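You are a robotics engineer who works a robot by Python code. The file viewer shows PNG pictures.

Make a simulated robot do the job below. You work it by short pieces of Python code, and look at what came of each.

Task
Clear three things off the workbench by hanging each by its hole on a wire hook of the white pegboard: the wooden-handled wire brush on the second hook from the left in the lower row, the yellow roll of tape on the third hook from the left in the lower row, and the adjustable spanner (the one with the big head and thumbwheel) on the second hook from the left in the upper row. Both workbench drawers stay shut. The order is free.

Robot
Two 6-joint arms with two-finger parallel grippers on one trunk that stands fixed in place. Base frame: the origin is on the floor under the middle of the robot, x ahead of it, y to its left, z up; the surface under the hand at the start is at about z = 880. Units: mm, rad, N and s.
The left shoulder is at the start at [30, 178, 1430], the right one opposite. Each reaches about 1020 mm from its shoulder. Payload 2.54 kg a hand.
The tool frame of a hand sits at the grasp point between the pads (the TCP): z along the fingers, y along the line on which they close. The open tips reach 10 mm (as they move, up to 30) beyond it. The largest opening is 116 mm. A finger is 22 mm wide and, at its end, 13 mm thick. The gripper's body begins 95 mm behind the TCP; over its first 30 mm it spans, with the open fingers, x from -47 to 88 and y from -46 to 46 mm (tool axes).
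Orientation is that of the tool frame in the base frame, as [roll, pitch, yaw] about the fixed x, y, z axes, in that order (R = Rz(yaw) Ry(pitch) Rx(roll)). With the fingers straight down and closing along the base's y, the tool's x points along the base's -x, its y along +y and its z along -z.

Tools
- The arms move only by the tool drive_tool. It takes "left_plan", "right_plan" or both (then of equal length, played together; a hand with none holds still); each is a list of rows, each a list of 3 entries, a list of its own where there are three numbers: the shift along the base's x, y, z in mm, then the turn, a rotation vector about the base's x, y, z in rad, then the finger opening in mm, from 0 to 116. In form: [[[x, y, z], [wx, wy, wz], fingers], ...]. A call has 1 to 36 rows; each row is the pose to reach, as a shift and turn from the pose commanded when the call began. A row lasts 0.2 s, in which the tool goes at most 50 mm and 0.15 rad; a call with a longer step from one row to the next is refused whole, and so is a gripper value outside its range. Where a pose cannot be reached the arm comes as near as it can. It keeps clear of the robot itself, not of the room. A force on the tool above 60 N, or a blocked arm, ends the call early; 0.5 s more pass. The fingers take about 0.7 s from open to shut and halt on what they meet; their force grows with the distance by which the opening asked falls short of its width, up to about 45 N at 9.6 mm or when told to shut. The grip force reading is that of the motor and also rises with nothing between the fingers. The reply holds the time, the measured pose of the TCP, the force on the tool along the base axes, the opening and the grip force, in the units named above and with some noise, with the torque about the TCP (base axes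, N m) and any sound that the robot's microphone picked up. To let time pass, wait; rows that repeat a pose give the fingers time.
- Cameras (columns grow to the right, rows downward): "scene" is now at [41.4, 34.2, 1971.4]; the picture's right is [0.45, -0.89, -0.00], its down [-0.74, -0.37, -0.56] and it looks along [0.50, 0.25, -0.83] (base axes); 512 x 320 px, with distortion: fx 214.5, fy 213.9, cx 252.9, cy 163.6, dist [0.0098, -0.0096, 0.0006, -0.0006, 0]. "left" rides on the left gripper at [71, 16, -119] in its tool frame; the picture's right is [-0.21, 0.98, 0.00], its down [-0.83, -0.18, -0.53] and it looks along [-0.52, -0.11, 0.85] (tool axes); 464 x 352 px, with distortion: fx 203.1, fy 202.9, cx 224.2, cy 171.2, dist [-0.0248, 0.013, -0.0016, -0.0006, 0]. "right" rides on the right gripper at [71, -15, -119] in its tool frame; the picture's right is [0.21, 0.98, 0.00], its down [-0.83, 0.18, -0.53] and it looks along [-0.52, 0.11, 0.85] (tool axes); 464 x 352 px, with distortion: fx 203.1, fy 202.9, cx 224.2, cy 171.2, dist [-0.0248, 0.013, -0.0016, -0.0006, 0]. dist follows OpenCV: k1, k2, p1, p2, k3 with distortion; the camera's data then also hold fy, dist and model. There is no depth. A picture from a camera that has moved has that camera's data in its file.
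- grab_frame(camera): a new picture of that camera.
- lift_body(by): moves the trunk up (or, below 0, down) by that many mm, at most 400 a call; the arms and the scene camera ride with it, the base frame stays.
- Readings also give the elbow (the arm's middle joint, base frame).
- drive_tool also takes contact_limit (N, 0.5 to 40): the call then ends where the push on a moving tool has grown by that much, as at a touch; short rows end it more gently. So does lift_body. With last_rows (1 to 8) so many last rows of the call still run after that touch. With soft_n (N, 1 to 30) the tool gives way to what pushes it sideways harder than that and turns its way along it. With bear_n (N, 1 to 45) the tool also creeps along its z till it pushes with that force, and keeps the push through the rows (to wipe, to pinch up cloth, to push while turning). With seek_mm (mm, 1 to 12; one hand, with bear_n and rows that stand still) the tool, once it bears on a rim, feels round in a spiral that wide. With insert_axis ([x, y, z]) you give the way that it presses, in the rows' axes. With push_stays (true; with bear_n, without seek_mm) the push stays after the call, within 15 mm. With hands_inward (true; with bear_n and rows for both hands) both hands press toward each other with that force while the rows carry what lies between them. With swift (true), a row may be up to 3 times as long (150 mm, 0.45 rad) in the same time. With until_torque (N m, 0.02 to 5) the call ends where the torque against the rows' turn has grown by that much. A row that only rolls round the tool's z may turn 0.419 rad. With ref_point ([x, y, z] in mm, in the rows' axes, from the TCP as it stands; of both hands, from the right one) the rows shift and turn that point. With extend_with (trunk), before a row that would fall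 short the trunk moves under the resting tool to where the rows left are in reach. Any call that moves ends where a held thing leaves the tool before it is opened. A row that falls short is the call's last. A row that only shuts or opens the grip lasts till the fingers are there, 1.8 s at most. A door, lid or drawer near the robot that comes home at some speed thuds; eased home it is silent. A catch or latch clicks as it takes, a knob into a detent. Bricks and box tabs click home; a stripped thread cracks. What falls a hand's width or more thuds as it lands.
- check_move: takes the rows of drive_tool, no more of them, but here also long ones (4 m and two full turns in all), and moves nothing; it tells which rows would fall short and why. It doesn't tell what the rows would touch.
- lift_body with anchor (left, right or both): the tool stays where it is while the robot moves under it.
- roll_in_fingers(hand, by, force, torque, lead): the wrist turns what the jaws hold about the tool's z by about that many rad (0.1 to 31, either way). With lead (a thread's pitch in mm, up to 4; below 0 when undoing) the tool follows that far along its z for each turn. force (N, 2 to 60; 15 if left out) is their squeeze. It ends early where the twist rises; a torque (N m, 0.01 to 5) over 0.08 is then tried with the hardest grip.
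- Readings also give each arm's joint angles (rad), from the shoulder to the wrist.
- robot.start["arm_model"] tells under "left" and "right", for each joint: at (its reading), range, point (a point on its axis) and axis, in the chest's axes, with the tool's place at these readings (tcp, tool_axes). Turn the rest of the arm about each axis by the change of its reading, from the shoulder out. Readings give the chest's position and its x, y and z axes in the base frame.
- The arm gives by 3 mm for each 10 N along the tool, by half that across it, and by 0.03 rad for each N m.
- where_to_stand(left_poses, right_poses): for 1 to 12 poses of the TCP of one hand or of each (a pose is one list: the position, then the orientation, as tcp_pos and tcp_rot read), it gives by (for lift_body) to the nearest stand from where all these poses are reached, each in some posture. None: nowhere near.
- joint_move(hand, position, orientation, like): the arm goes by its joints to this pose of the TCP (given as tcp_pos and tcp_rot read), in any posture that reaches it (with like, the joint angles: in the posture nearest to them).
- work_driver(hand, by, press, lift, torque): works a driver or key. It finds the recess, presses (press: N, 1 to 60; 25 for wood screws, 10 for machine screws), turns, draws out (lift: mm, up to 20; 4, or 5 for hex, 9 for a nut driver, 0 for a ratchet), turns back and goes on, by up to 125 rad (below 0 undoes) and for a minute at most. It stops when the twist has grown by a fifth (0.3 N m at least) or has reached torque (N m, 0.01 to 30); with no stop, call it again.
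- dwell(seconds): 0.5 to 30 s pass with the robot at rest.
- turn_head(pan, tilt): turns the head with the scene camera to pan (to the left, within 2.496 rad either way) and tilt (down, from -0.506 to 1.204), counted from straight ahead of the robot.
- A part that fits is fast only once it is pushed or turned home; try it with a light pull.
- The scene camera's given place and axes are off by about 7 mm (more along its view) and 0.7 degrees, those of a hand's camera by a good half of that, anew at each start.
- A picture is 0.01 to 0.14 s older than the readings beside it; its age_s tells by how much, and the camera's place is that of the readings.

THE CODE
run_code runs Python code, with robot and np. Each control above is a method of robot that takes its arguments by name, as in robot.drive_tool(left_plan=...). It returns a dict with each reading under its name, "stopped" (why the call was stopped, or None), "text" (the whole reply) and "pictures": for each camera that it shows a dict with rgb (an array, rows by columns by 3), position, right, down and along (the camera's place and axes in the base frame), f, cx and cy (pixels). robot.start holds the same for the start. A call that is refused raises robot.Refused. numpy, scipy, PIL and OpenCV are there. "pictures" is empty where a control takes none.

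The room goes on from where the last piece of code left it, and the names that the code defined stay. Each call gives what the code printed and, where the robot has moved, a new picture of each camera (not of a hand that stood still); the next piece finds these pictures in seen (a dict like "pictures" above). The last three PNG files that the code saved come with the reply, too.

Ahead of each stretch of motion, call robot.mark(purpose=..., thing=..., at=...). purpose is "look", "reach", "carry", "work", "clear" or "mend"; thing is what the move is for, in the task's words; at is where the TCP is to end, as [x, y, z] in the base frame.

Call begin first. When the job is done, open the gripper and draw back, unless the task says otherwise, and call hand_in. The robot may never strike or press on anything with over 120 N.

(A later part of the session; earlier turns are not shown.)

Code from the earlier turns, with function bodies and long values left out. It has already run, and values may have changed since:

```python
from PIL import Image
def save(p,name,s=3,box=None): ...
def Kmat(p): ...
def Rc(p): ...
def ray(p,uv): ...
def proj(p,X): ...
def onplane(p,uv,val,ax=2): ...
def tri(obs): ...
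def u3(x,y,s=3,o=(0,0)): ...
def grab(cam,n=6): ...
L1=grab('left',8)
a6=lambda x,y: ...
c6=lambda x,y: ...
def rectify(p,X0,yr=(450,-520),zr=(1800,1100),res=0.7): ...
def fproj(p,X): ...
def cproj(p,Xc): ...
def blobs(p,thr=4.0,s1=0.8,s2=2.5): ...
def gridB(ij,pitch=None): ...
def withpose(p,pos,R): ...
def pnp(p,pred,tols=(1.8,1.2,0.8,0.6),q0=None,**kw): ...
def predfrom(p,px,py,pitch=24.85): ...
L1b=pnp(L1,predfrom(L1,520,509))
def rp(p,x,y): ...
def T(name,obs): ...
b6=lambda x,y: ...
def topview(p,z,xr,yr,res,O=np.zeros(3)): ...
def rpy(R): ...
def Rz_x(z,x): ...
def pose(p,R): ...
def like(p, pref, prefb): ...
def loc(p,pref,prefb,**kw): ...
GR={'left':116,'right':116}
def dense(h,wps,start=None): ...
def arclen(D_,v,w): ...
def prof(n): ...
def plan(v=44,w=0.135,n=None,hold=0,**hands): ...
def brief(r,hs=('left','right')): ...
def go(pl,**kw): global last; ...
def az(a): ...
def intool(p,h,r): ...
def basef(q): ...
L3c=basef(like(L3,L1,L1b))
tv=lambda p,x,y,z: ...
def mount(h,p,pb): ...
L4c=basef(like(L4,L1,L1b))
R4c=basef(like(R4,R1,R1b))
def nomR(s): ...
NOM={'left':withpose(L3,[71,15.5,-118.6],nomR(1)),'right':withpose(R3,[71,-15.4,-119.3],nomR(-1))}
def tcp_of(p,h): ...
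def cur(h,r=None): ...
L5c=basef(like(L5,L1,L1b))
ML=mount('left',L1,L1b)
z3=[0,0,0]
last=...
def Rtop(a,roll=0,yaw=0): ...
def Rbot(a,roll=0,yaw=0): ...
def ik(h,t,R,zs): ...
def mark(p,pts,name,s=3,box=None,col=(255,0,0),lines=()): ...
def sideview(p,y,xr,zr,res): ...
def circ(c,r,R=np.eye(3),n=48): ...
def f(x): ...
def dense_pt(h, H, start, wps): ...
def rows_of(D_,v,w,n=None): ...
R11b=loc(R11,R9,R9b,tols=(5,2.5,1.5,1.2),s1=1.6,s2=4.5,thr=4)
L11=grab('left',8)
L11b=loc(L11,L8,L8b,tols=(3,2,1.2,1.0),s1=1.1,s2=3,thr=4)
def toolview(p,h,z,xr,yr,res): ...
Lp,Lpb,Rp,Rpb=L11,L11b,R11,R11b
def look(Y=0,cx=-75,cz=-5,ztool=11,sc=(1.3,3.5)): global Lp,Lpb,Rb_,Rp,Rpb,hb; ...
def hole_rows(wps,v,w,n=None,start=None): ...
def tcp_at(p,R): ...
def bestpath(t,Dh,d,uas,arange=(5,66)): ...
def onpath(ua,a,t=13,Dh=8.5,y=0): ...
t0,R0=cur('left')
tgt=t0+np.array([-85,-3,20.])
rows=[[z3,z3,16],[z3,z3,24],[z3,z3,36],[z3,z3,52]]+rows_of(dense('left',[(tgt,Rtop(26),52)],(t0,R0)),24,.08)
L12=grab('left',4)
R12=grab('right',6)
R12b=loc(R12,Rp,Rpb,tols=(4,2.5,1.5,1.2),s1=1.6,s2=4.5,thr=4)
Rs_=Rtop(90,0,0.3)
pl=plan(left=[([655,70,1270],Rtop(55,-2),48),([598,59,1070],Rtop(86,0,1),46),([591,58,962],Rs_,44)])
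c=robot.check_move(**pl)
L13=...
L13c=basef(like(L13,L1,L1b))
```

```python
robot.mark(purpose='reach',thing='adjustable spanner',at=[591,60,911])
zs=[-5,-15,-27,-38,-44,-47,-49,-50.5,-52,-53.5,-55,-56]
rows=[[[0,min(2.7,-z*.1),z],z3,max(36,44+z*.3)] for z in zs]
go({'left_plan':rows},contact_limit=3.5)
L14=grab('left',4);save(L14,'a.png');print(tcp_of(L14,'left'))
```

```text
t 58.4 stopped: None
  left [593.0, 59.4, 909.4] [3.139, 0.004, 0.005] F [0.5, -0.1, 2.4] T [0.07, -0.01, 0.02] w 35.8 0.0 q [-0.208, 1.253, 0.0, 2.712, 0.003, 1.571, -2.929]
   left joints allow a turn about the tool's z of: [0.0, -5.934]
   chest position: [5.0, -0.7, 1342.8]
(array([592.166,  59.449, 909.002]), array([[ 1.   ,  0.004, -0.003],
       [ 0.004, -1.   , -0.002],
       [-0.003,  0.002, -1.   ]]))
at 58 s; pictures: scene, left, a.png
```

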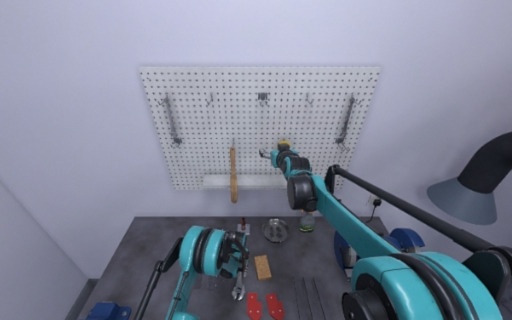

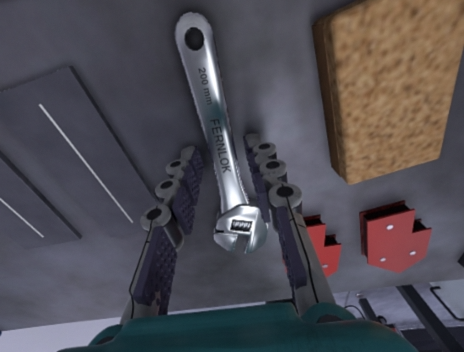

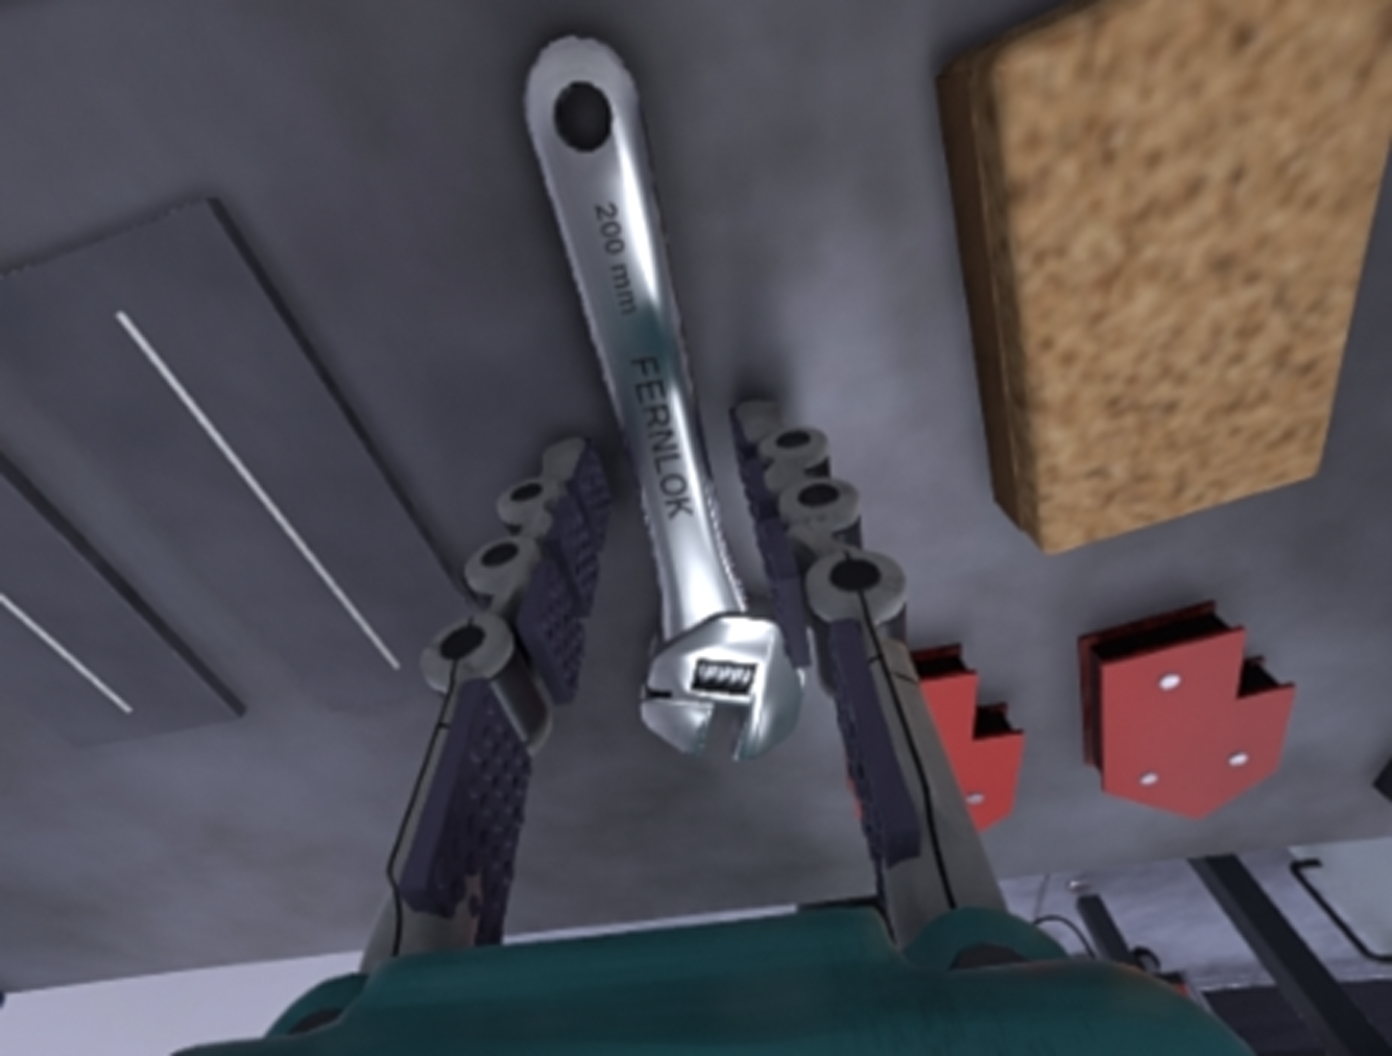

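```python
robot.mark(purpose='reach',thing='adjustable spanner',at=[592,60,910])
go({'left_plan':[[[0,0,1.2],z3,32],[[0,0,1.5],z3,24],[[0,0,1.5],z3,18],[[0,0,1.5],z3,9],[[0,0,1.5],z3,0]]})
L15=grab('left',4)
if last['left_grip_width']>12:
    robot.mark(purpose='carry',thing='adjustable spanner',at=[592,60,1030])
    last=robot.lift_body(by=120);brief(last)
    L16=grab('left',6);save(L15,'a.png',2);save(L16,'b.png')
```

```text
t 60.0 stopped: None
  left [593.1, 59.0, 909.5] [3.141, 0.005, 0.005] F [0.6, -0.3, 0.3] T [0.0, -0.04, -0.01] w 21.3 42.6 q [-0.209, 1.253, 0.0, 2.71, 0.0, 1.571, -2.927]
   left joints allow a turn about the tool's z of: [0.0, -5.934]
   chest position: [5.2, -0.6, 1342.8]
t 62.2 stopped: None
  left [592.6, 58.8, 1029.4] [3.141, 0.005, 0.005] F [0.8, -0.1, -3.0] T [0.0, -0.05, 0.01] w 21.3 42.6 q [-0.209, 1.253, 0.0, 2.714, 0.0, 1.571, -2.927]
  right [787.2, -89.4, 1581.2] [-3.123, 1.221, -2.955] F [-0.2, -0.2, 0.3] T [-0.01, -0.02, 0.0] w 85.5 0.0 q [-0.098, 0.363, 0.0, 1.967, 0.188, 0.353, -0.208]
   chest position: [6.4, -0.5, 1463.9]
at 62 s; pictures: scene, right, left, a.png, b.png
```

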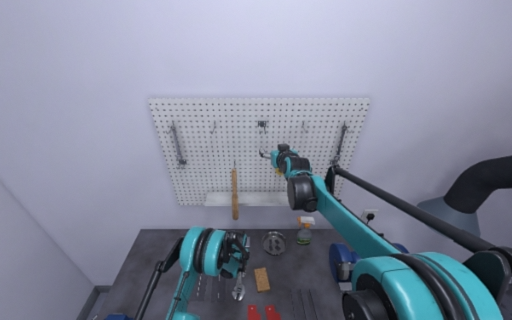

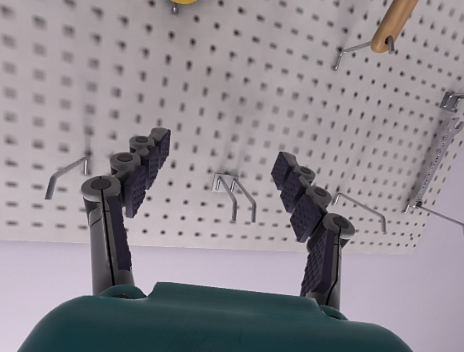

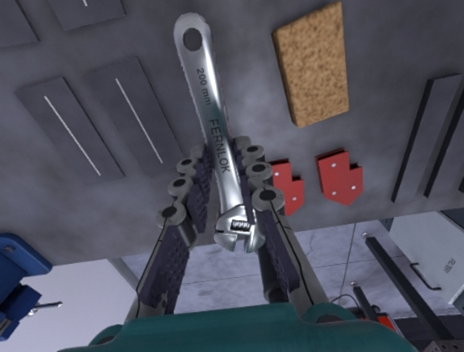

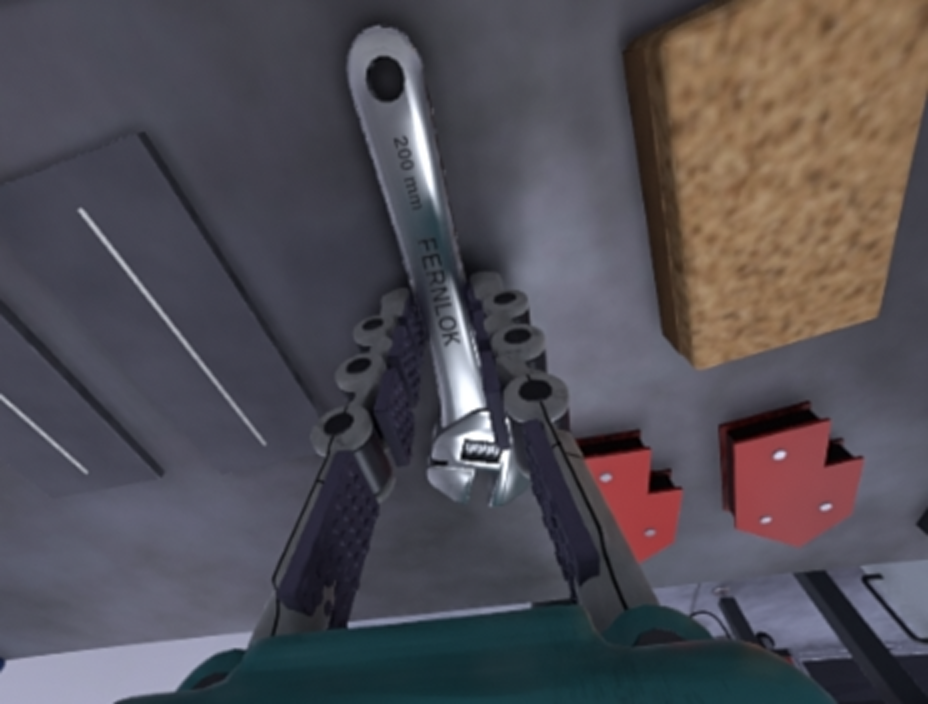

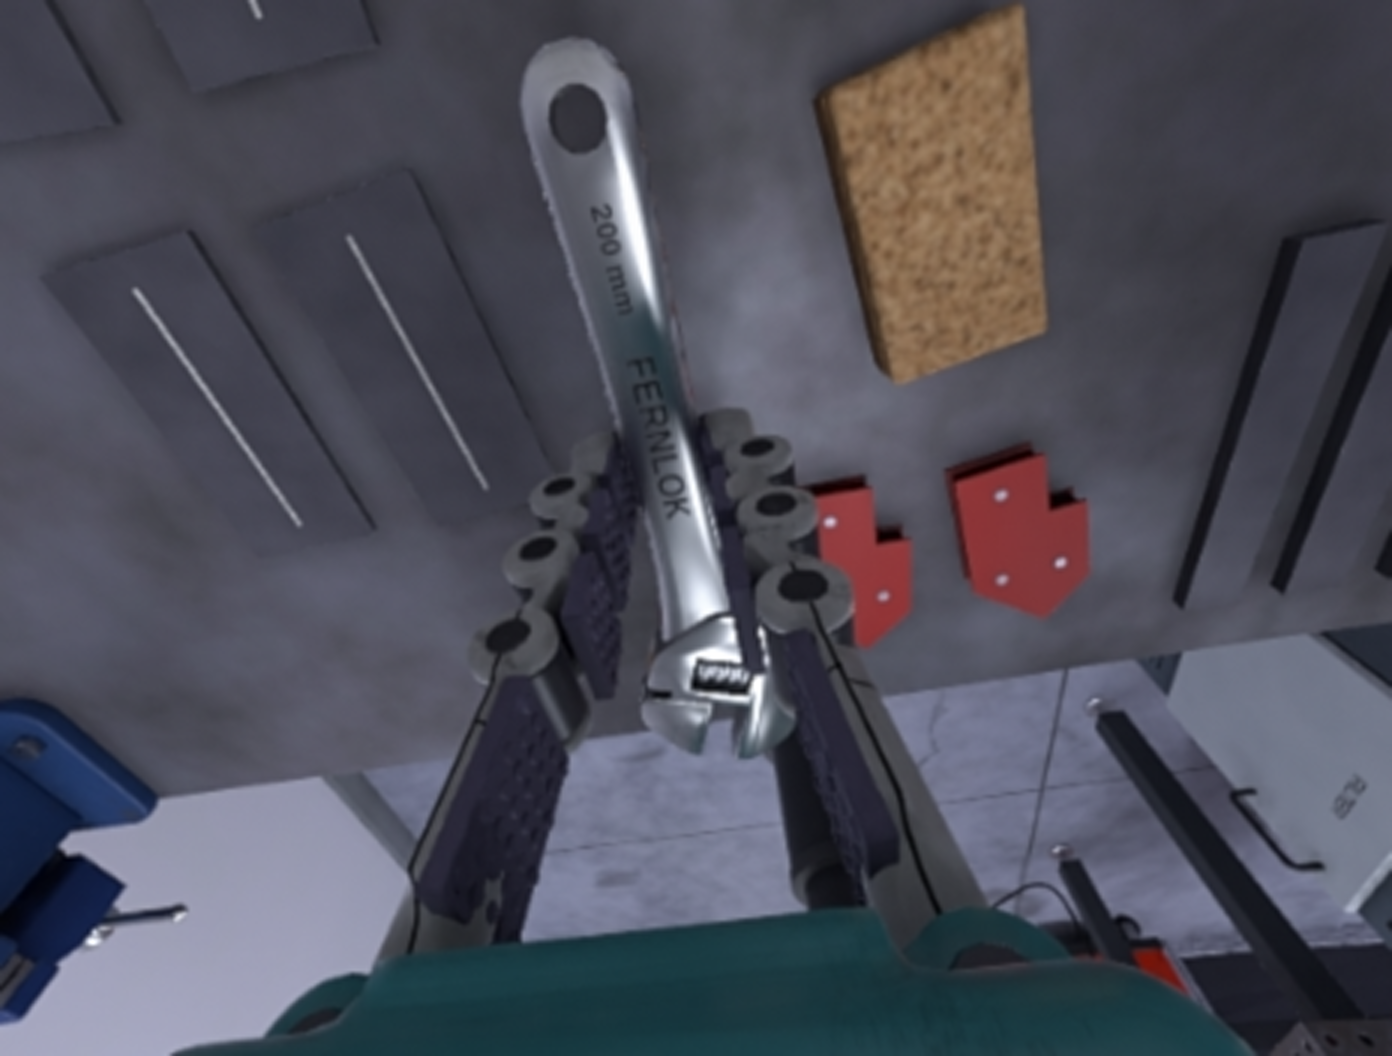

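```python
R16=grab('right',6);R16b=loc(R16,Rp,Rpb,tols=(4,2.5,1.5,1.2),s1=1.6,s2=4.5,thr=4);Rp,Rpb=R16,R16b
Image.fromarray(np.vstack([sideview(p,76.2,(-130,10),(170,220),0.12) for p in (R16b,R11b)])).save('b.png')
h=onplane(NOM['left'],u3(578,118.5),21.5);print(h)
TH=7.;DH=11.;HB=np.array([h[0],h[1],21.5+TH/2])
TIP=np.array([-93.2,76.2,205.2]);BEND=np.array([-84.4,76.2,188.0]);ROOT=np.array([-4,76.2,183.2])
ut=(TIP-BEND)/np.linalg.norm(TIP-BEND);us=(ROOT-BEND)/np.linalg.norm(ROOT-BEND)
OL=np.array([923.5,85.7,1433.5])
Rg=Rtop(53,-8);tg=TIP-Rg[:,2]*19;tL=tg+OL-Rg@HB
print(tL,ik('left',tL,Rg,1465))
pl=plan(left=[([615,105,1300],Rtop(75,-5),0),([690,142,1590],Rtop(57,-8),0),(tL+[-18,0,4],Rg,0),(tL,Rg,0)])
c=robot.check_move(**pl);print(len(pl['left_plan']),c['text'])
if 'every row' in c['text']:
    robot.mark(purpose='carry',thing='adjustable spanner',at=tL.round().tolist())
    go(pl);Lp,Lpb=L11,L11b;look(76.2,-88,205,21.5)
```

```text
n 309 rms 0.341 origin [ 930.044   83.303 1439.917] drot deg [0.412 0.137 0.054]
[77.16  -2.073 21.5  ]
[ 743.028  149.108 1628.029] [ -0.051   0.414   1.463  -0.038   0.926  -2.938 588.317]
17 every row is in reach
t 66.3 stopped: None
  left [745.3, 148.5, 1629.9] [3.036, -0.638, 0.176] F [0.2, 0.0, -2.8] T [0.03, -0.01, 0.02] w 21.3 42.0 q [-0.051, 0.405, 0.0, 1.449, -0.037, 0.923, -2.939]
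   left joints allow a turn about the tool's z of: [0.0, -5.934]
   chest position: [4.7, 0.6, 1463.1]
n 282 rms 0.286 origin [ 921.333   86.597 1433.799] drot deg [-0.2    0.513 -0.127]
n 300 rms 0.337 origin [ 928.016   84.61  1440.881] drot deg [ 0.463  0.085 -0.099]
hole [-101.872   75.687  220.671] pitch 53.5 axis y -0.007 tip in hole frame [-2.126 -0.936 17.59 ] bend [-5.239 -1.503 36.65 ]
at 66 s; pictures: scene, left, b.png, a.png
```

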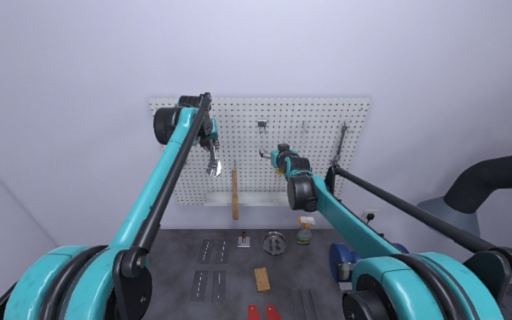

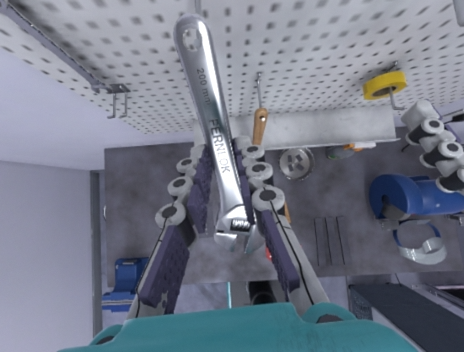

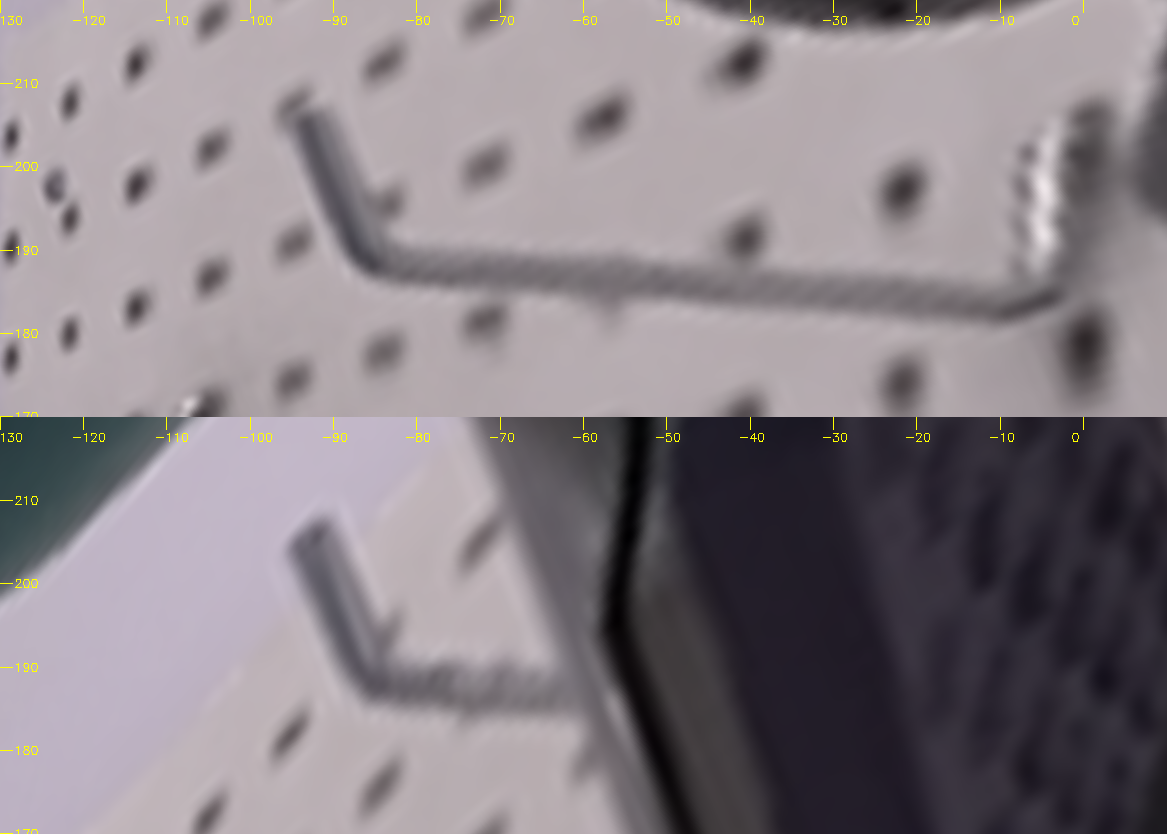

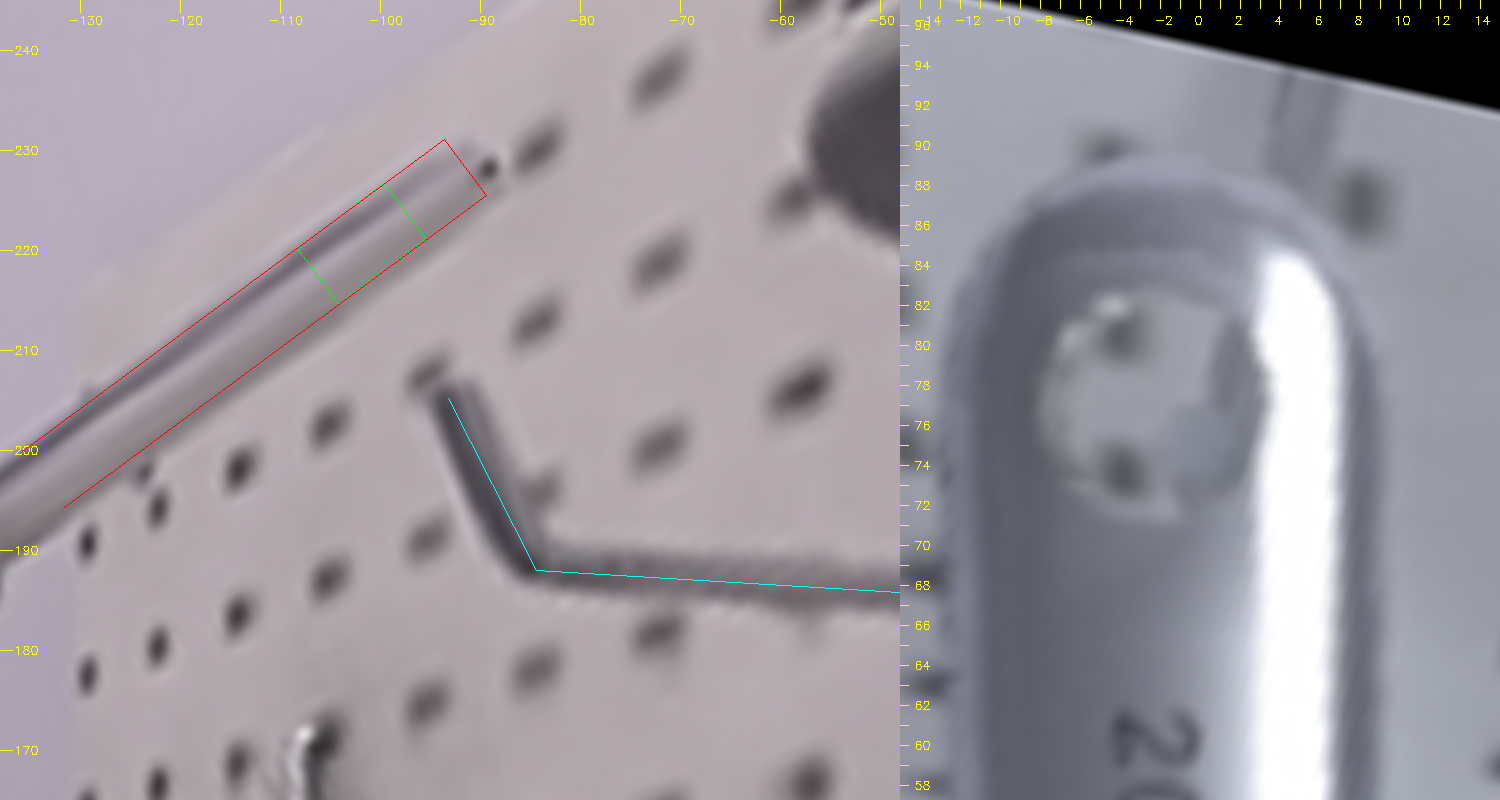

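```python
TIP=np.array([-93.0,76.2,206]);BEND=np.array([-84.5,76.2,188.8]);ROOT=np.array([-4,76.2,183.4])
ut=(TIP-BEND)/np.linalg.norm(TIP-BEND);us=(ROOT-BEND)/np.linalg.norm(ROOT-BEND)
yy=75.6;dy=np.array([0,yy-76.2,0])
op=lambda ua,a:onpath(ua,a,7,11,yy)
wps=[(TIP+ut*7+dy,Rtop(53.5,-8)),(TIP-ut*2+dy,Rtop(53,-8)),(op(8,50),Rtop(50,-8)),(op(3,42),Rtop(42,-7.5)),(op(0,34),Rtop(34,-7)),(op(-4,26),Rtop(26,-6)),(op(-10,20),Rtop(20,-5))]
for p,R in wps+[([-55,yy,186],Rtop(11,-2.5)),([-30,yy,183],Rtop(6,0))]: print(ik('left',p+OL-R@HB,R,1465))
rows=hole_rows(wps,3.2,.045);print(len(rows),robot.check_move(left_plan=rows)['text'])
robot.mark(purpose='carry',thing='adjustable spanner',at=tcp_at(*wps[-1]))
go({'left_plan':rows},contact_limit=6);print('target',wps[-1][0]);look(76.2,-80,190,21.5)
```

```text
[ -0.051   0.445   1.468  -0.038   0.935  -2.938 592.624]
[ -0.051   0.45    1.497  -0.038   0.926  -2.938 588.751]
[ -0.051   0.433   1.566  -0.043   0.874  -2.935 573.559]
[ -0.052   0.388   1.703  -0.057   0.735  -2.933 538.051]
[ -0.052   0.373   1.829  -0.077   0.595  -2.927 507.467]
[ -0.05    0.391   1.949  -0.102   0.456  -2.923 484.07 ]
[ -0.047   0.431   2.03   -0.129   0.352  -2.917 474.267]
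[ -0.04    0.542   2.128  -0.201   0.196  -2.893 477.373]
[ -0.032   0.651   2.149  -0.295   0.109  -2.845 497.979]
32 every row is in reach
t 73.9 stopped: None
  left [800.0, 153.5, 1560.1] [2.895, -1.219, 0.269] F [-1.0, 0.3, -2.1] T [-0.01, 0.0, 0.0] w 21.3 42.2 q [-0.047, 0.408, 0.0, 2.03, -0.148, 0.342, -2.894]
   left joints allow a turn about the tool's z of: [0.0, -5.934]
   chest position: [5.2, 0.6, 1463.1]
target [-74.112  75.6   188.103]
n 239 rms 0.32 origin [ 922.861   86.499 1432.271] drot deg [-0.016  0.377 -0.306]
n 279 rms 0.348 origin [ 929.479   84.427 1438.757] drot deg [ 0.358  0.123 -0.063]
hole [-76.558  76.936 188.083] pitch 20.0 axis y 0.001 tip in hole frame [ 11.117   1.716 -21.573] bend [-2.095  0.54  -7.711]
at 74 s; pictures: scene, left, a.png
```

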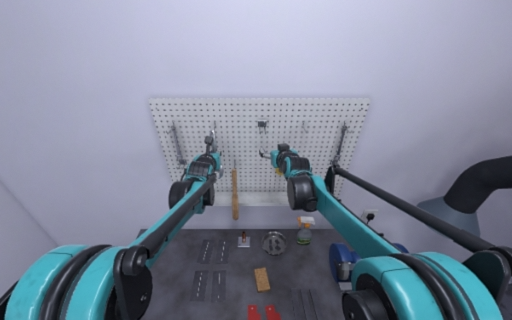

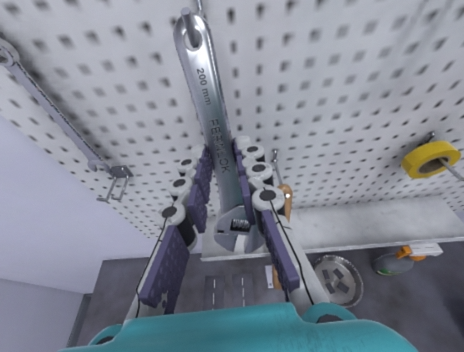

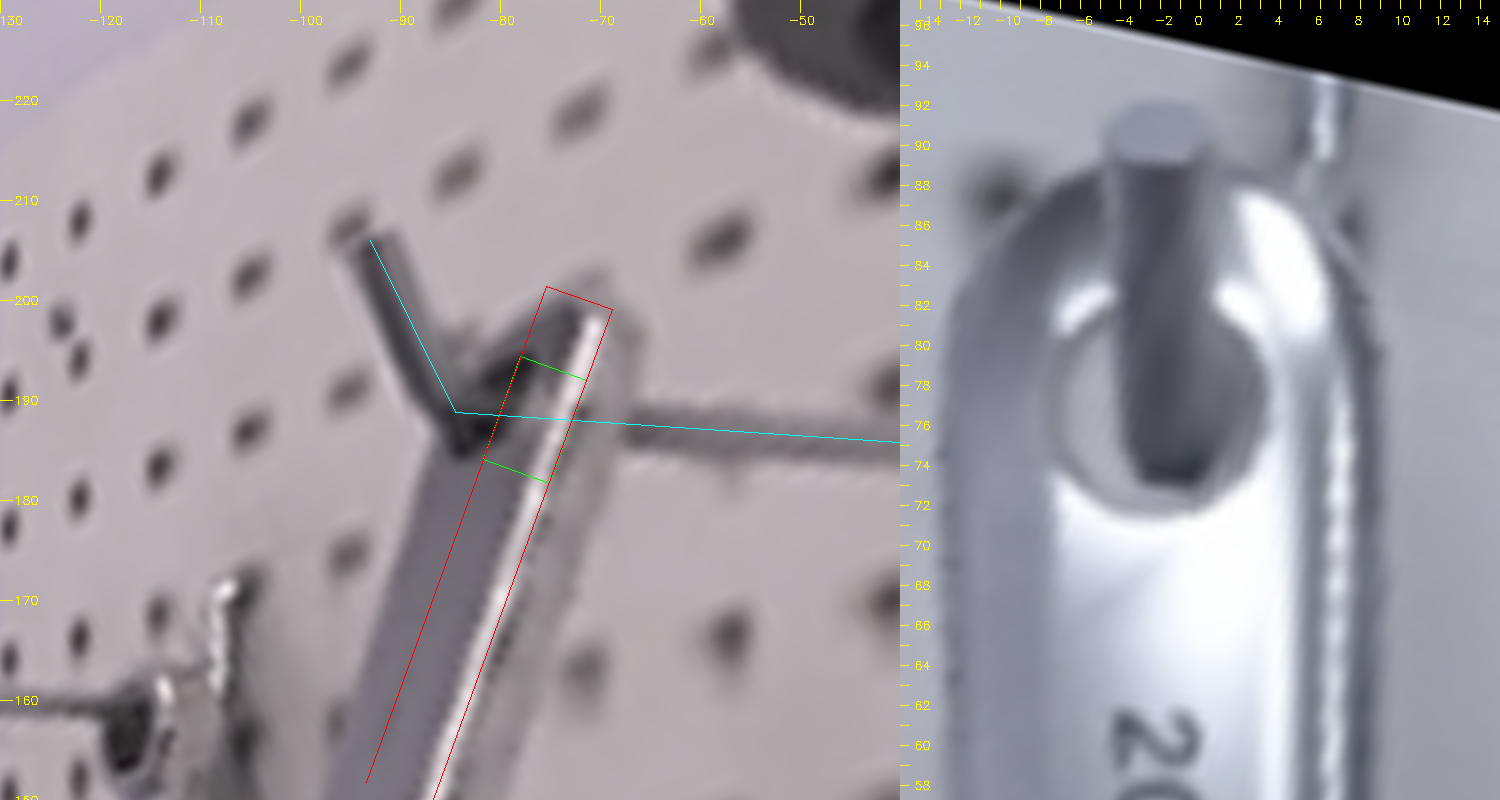

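```python
zs_=lambda x:BEND[2]+(x-BEND[0])*us[2]/us[0]
wps=[([-56,76.2,zs_(-56)],Rtop(11,-2.5)),([-36,76.2,zs_(-36)-.6],Rtop(5,-.3)),([-30,76.2,zs_(-30)-3.0],Rtop(4,0))]
rows=hole_rows(wps,4.5,.04);print(len(rows),robot.check_move(left_plan=rows)['text'])
robot.mark(purpose='carry',thing='adjustable spanner',at=tcp_at(*wps[-1]))
go({'left_plan':rows},contact_limit=6);print('target',wps[-1][0]);look(76.2,-45,185,21.5,sc=(1.8,5))
save(Lp,'b.png')
```

```text
18 every row is in reach
t 77.9 stopped: None
  left [866.2, 161.8, 1542.8] [-3.11, -1.51, -0.026] F [1.0, -0.3, 1.5] T [-0.02, 0.01, -0.06] w 21.3 42.9 q [-0.03, 0.658, 0.0, 2.168, -0.531, 0.068, -2.611]
   left joints allow a turn about the tool's z of: [0.524, -5.76]
   chest position: [5.1, 0.4, 1463.2]
target [-30, 76.2, np.float64(182.144099378882)]
n 182 rms 0.367 origin [ 924.756   86.292 1432.445] drot deg [-0.008  0.422 -0.226]
n 266 rms 0.367 origin [ 929.676   84.383 1438.75 ] drot deg [ 0.351  0.12  -0.069]
hole [-30.475  76.92  182.487] pitch 3.9 axis y 0.0 tip in hole frame [ 19.158   0.62  -63.995] bend [  2.584   0.686 -54.331]
at 78 s; pictures: scene, left, a.png, b.png
```

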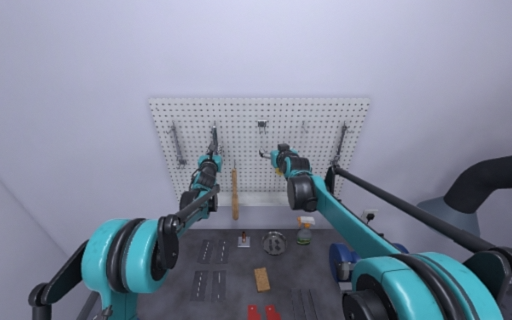

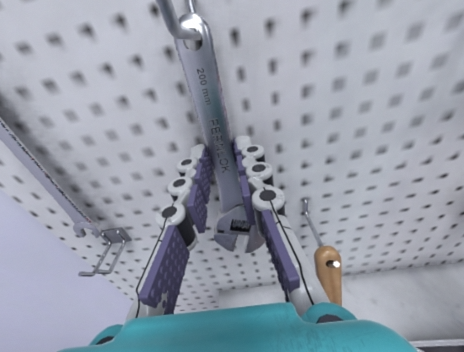

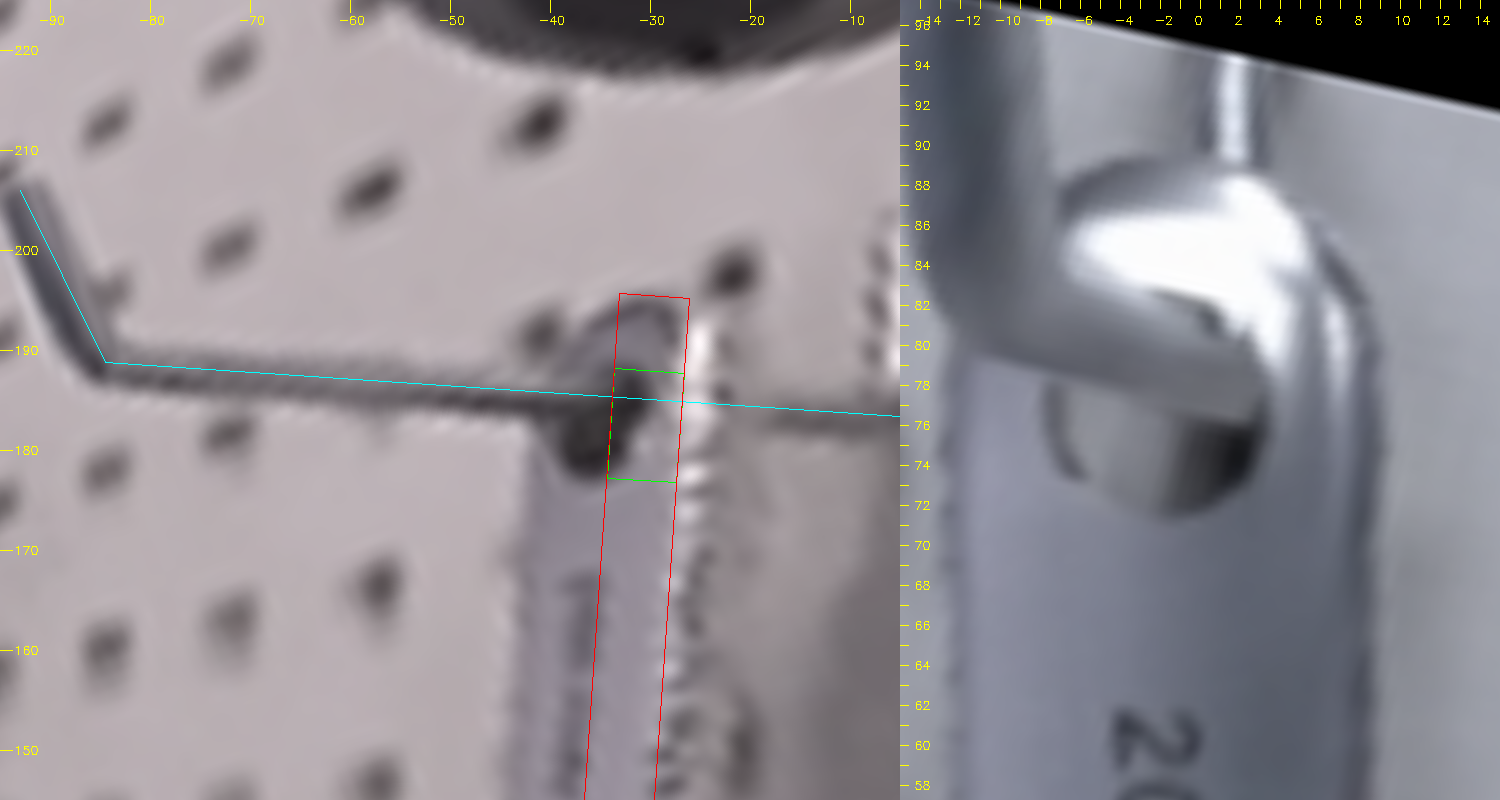

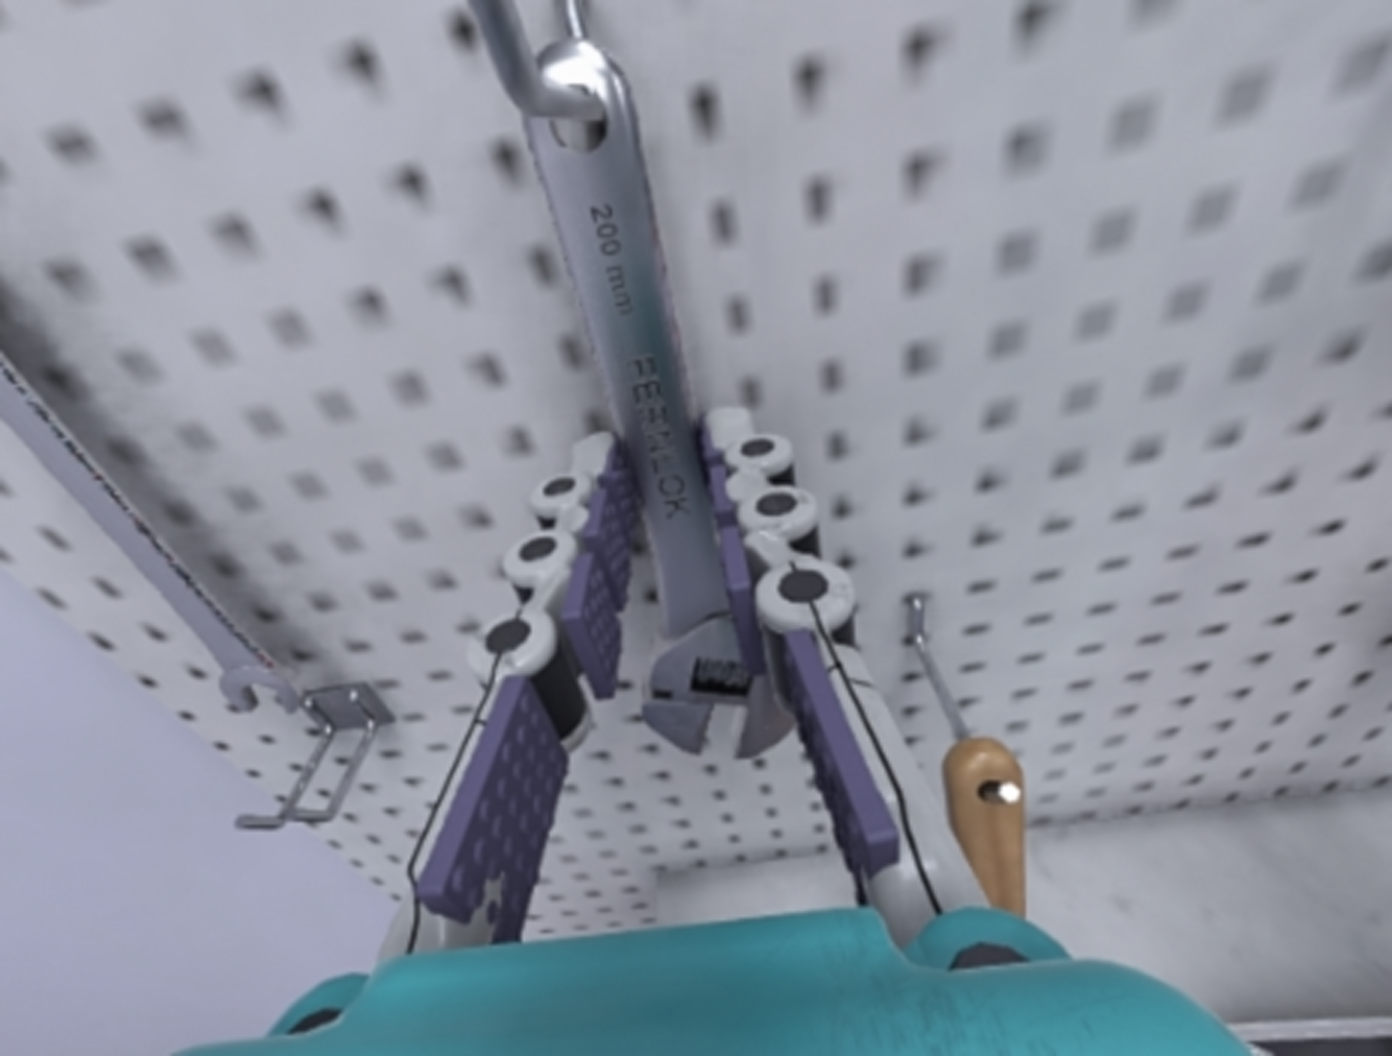

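```python
t0,R0=cur('left');t1,R1_=cur('right')
GR['left']=54
tl=np.array([680,148,1555.]);tr=np.array([680,-150,1560.])
pl=plan(v=34,left=[(t0+[-70,-2,2],Rtop(5),62),(tl,Rtop(10),86)],right=[(tr,Rbot(28,0,4),86)])
pl['left_plan']=[[[0,0,.4],z3,g] for g in(17,25,38,54)]+pl['left_plan'];pl['right_plan']=[[z3,z3,86]]*4+pl['right_plan']
c=robot.check_move(**pl);print(len(pl['left_plan']),c['text'])
if 'every row' in c['text']:
    robot.mark(purpose='clear',thing='adjustable spanner',at=tl.tolist())
    go(pl)
    L20=grab('left',3);R20=grab('right',3);S20=grab('scene',3);save(L20,'a.png');save(R20['rgb'][::-1,::-1],'b.png');save(S20,'c.png')
```

```text
12 every row is in reach
t 81.7 stopped: None
  left [681.3, 146.5, 1555.3] [-3.138, -1.394, -0.006] F [0.3, -0.2, 0.3] T [0.0, -0.02, 0.01] w 84.2 0.0 q [-0.073, 0.169, 0.0, 2.279, -0.393, 0.188, -2.742]
  right [682.3, -150.8, 1558.9] [3.133, 1.082, -3.081] F [0.6, -0.2, -1.4] T [-0.01, 0.05, -0.01] w 85.5 0.0 q [-0.028, 0.106, 0.0, 2.016, 0.08, 0.487, -0.086]
   left joints allow a turn about the tool's z of: [0.349, -5.76]
   right joints allow a turn about the tool's z of: [2.967, -2.967]
   chest position: [4.8, -0.3, 1463.6]
at 82 s; pictures: scene, right, left, a.png, b.png, c.png
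```

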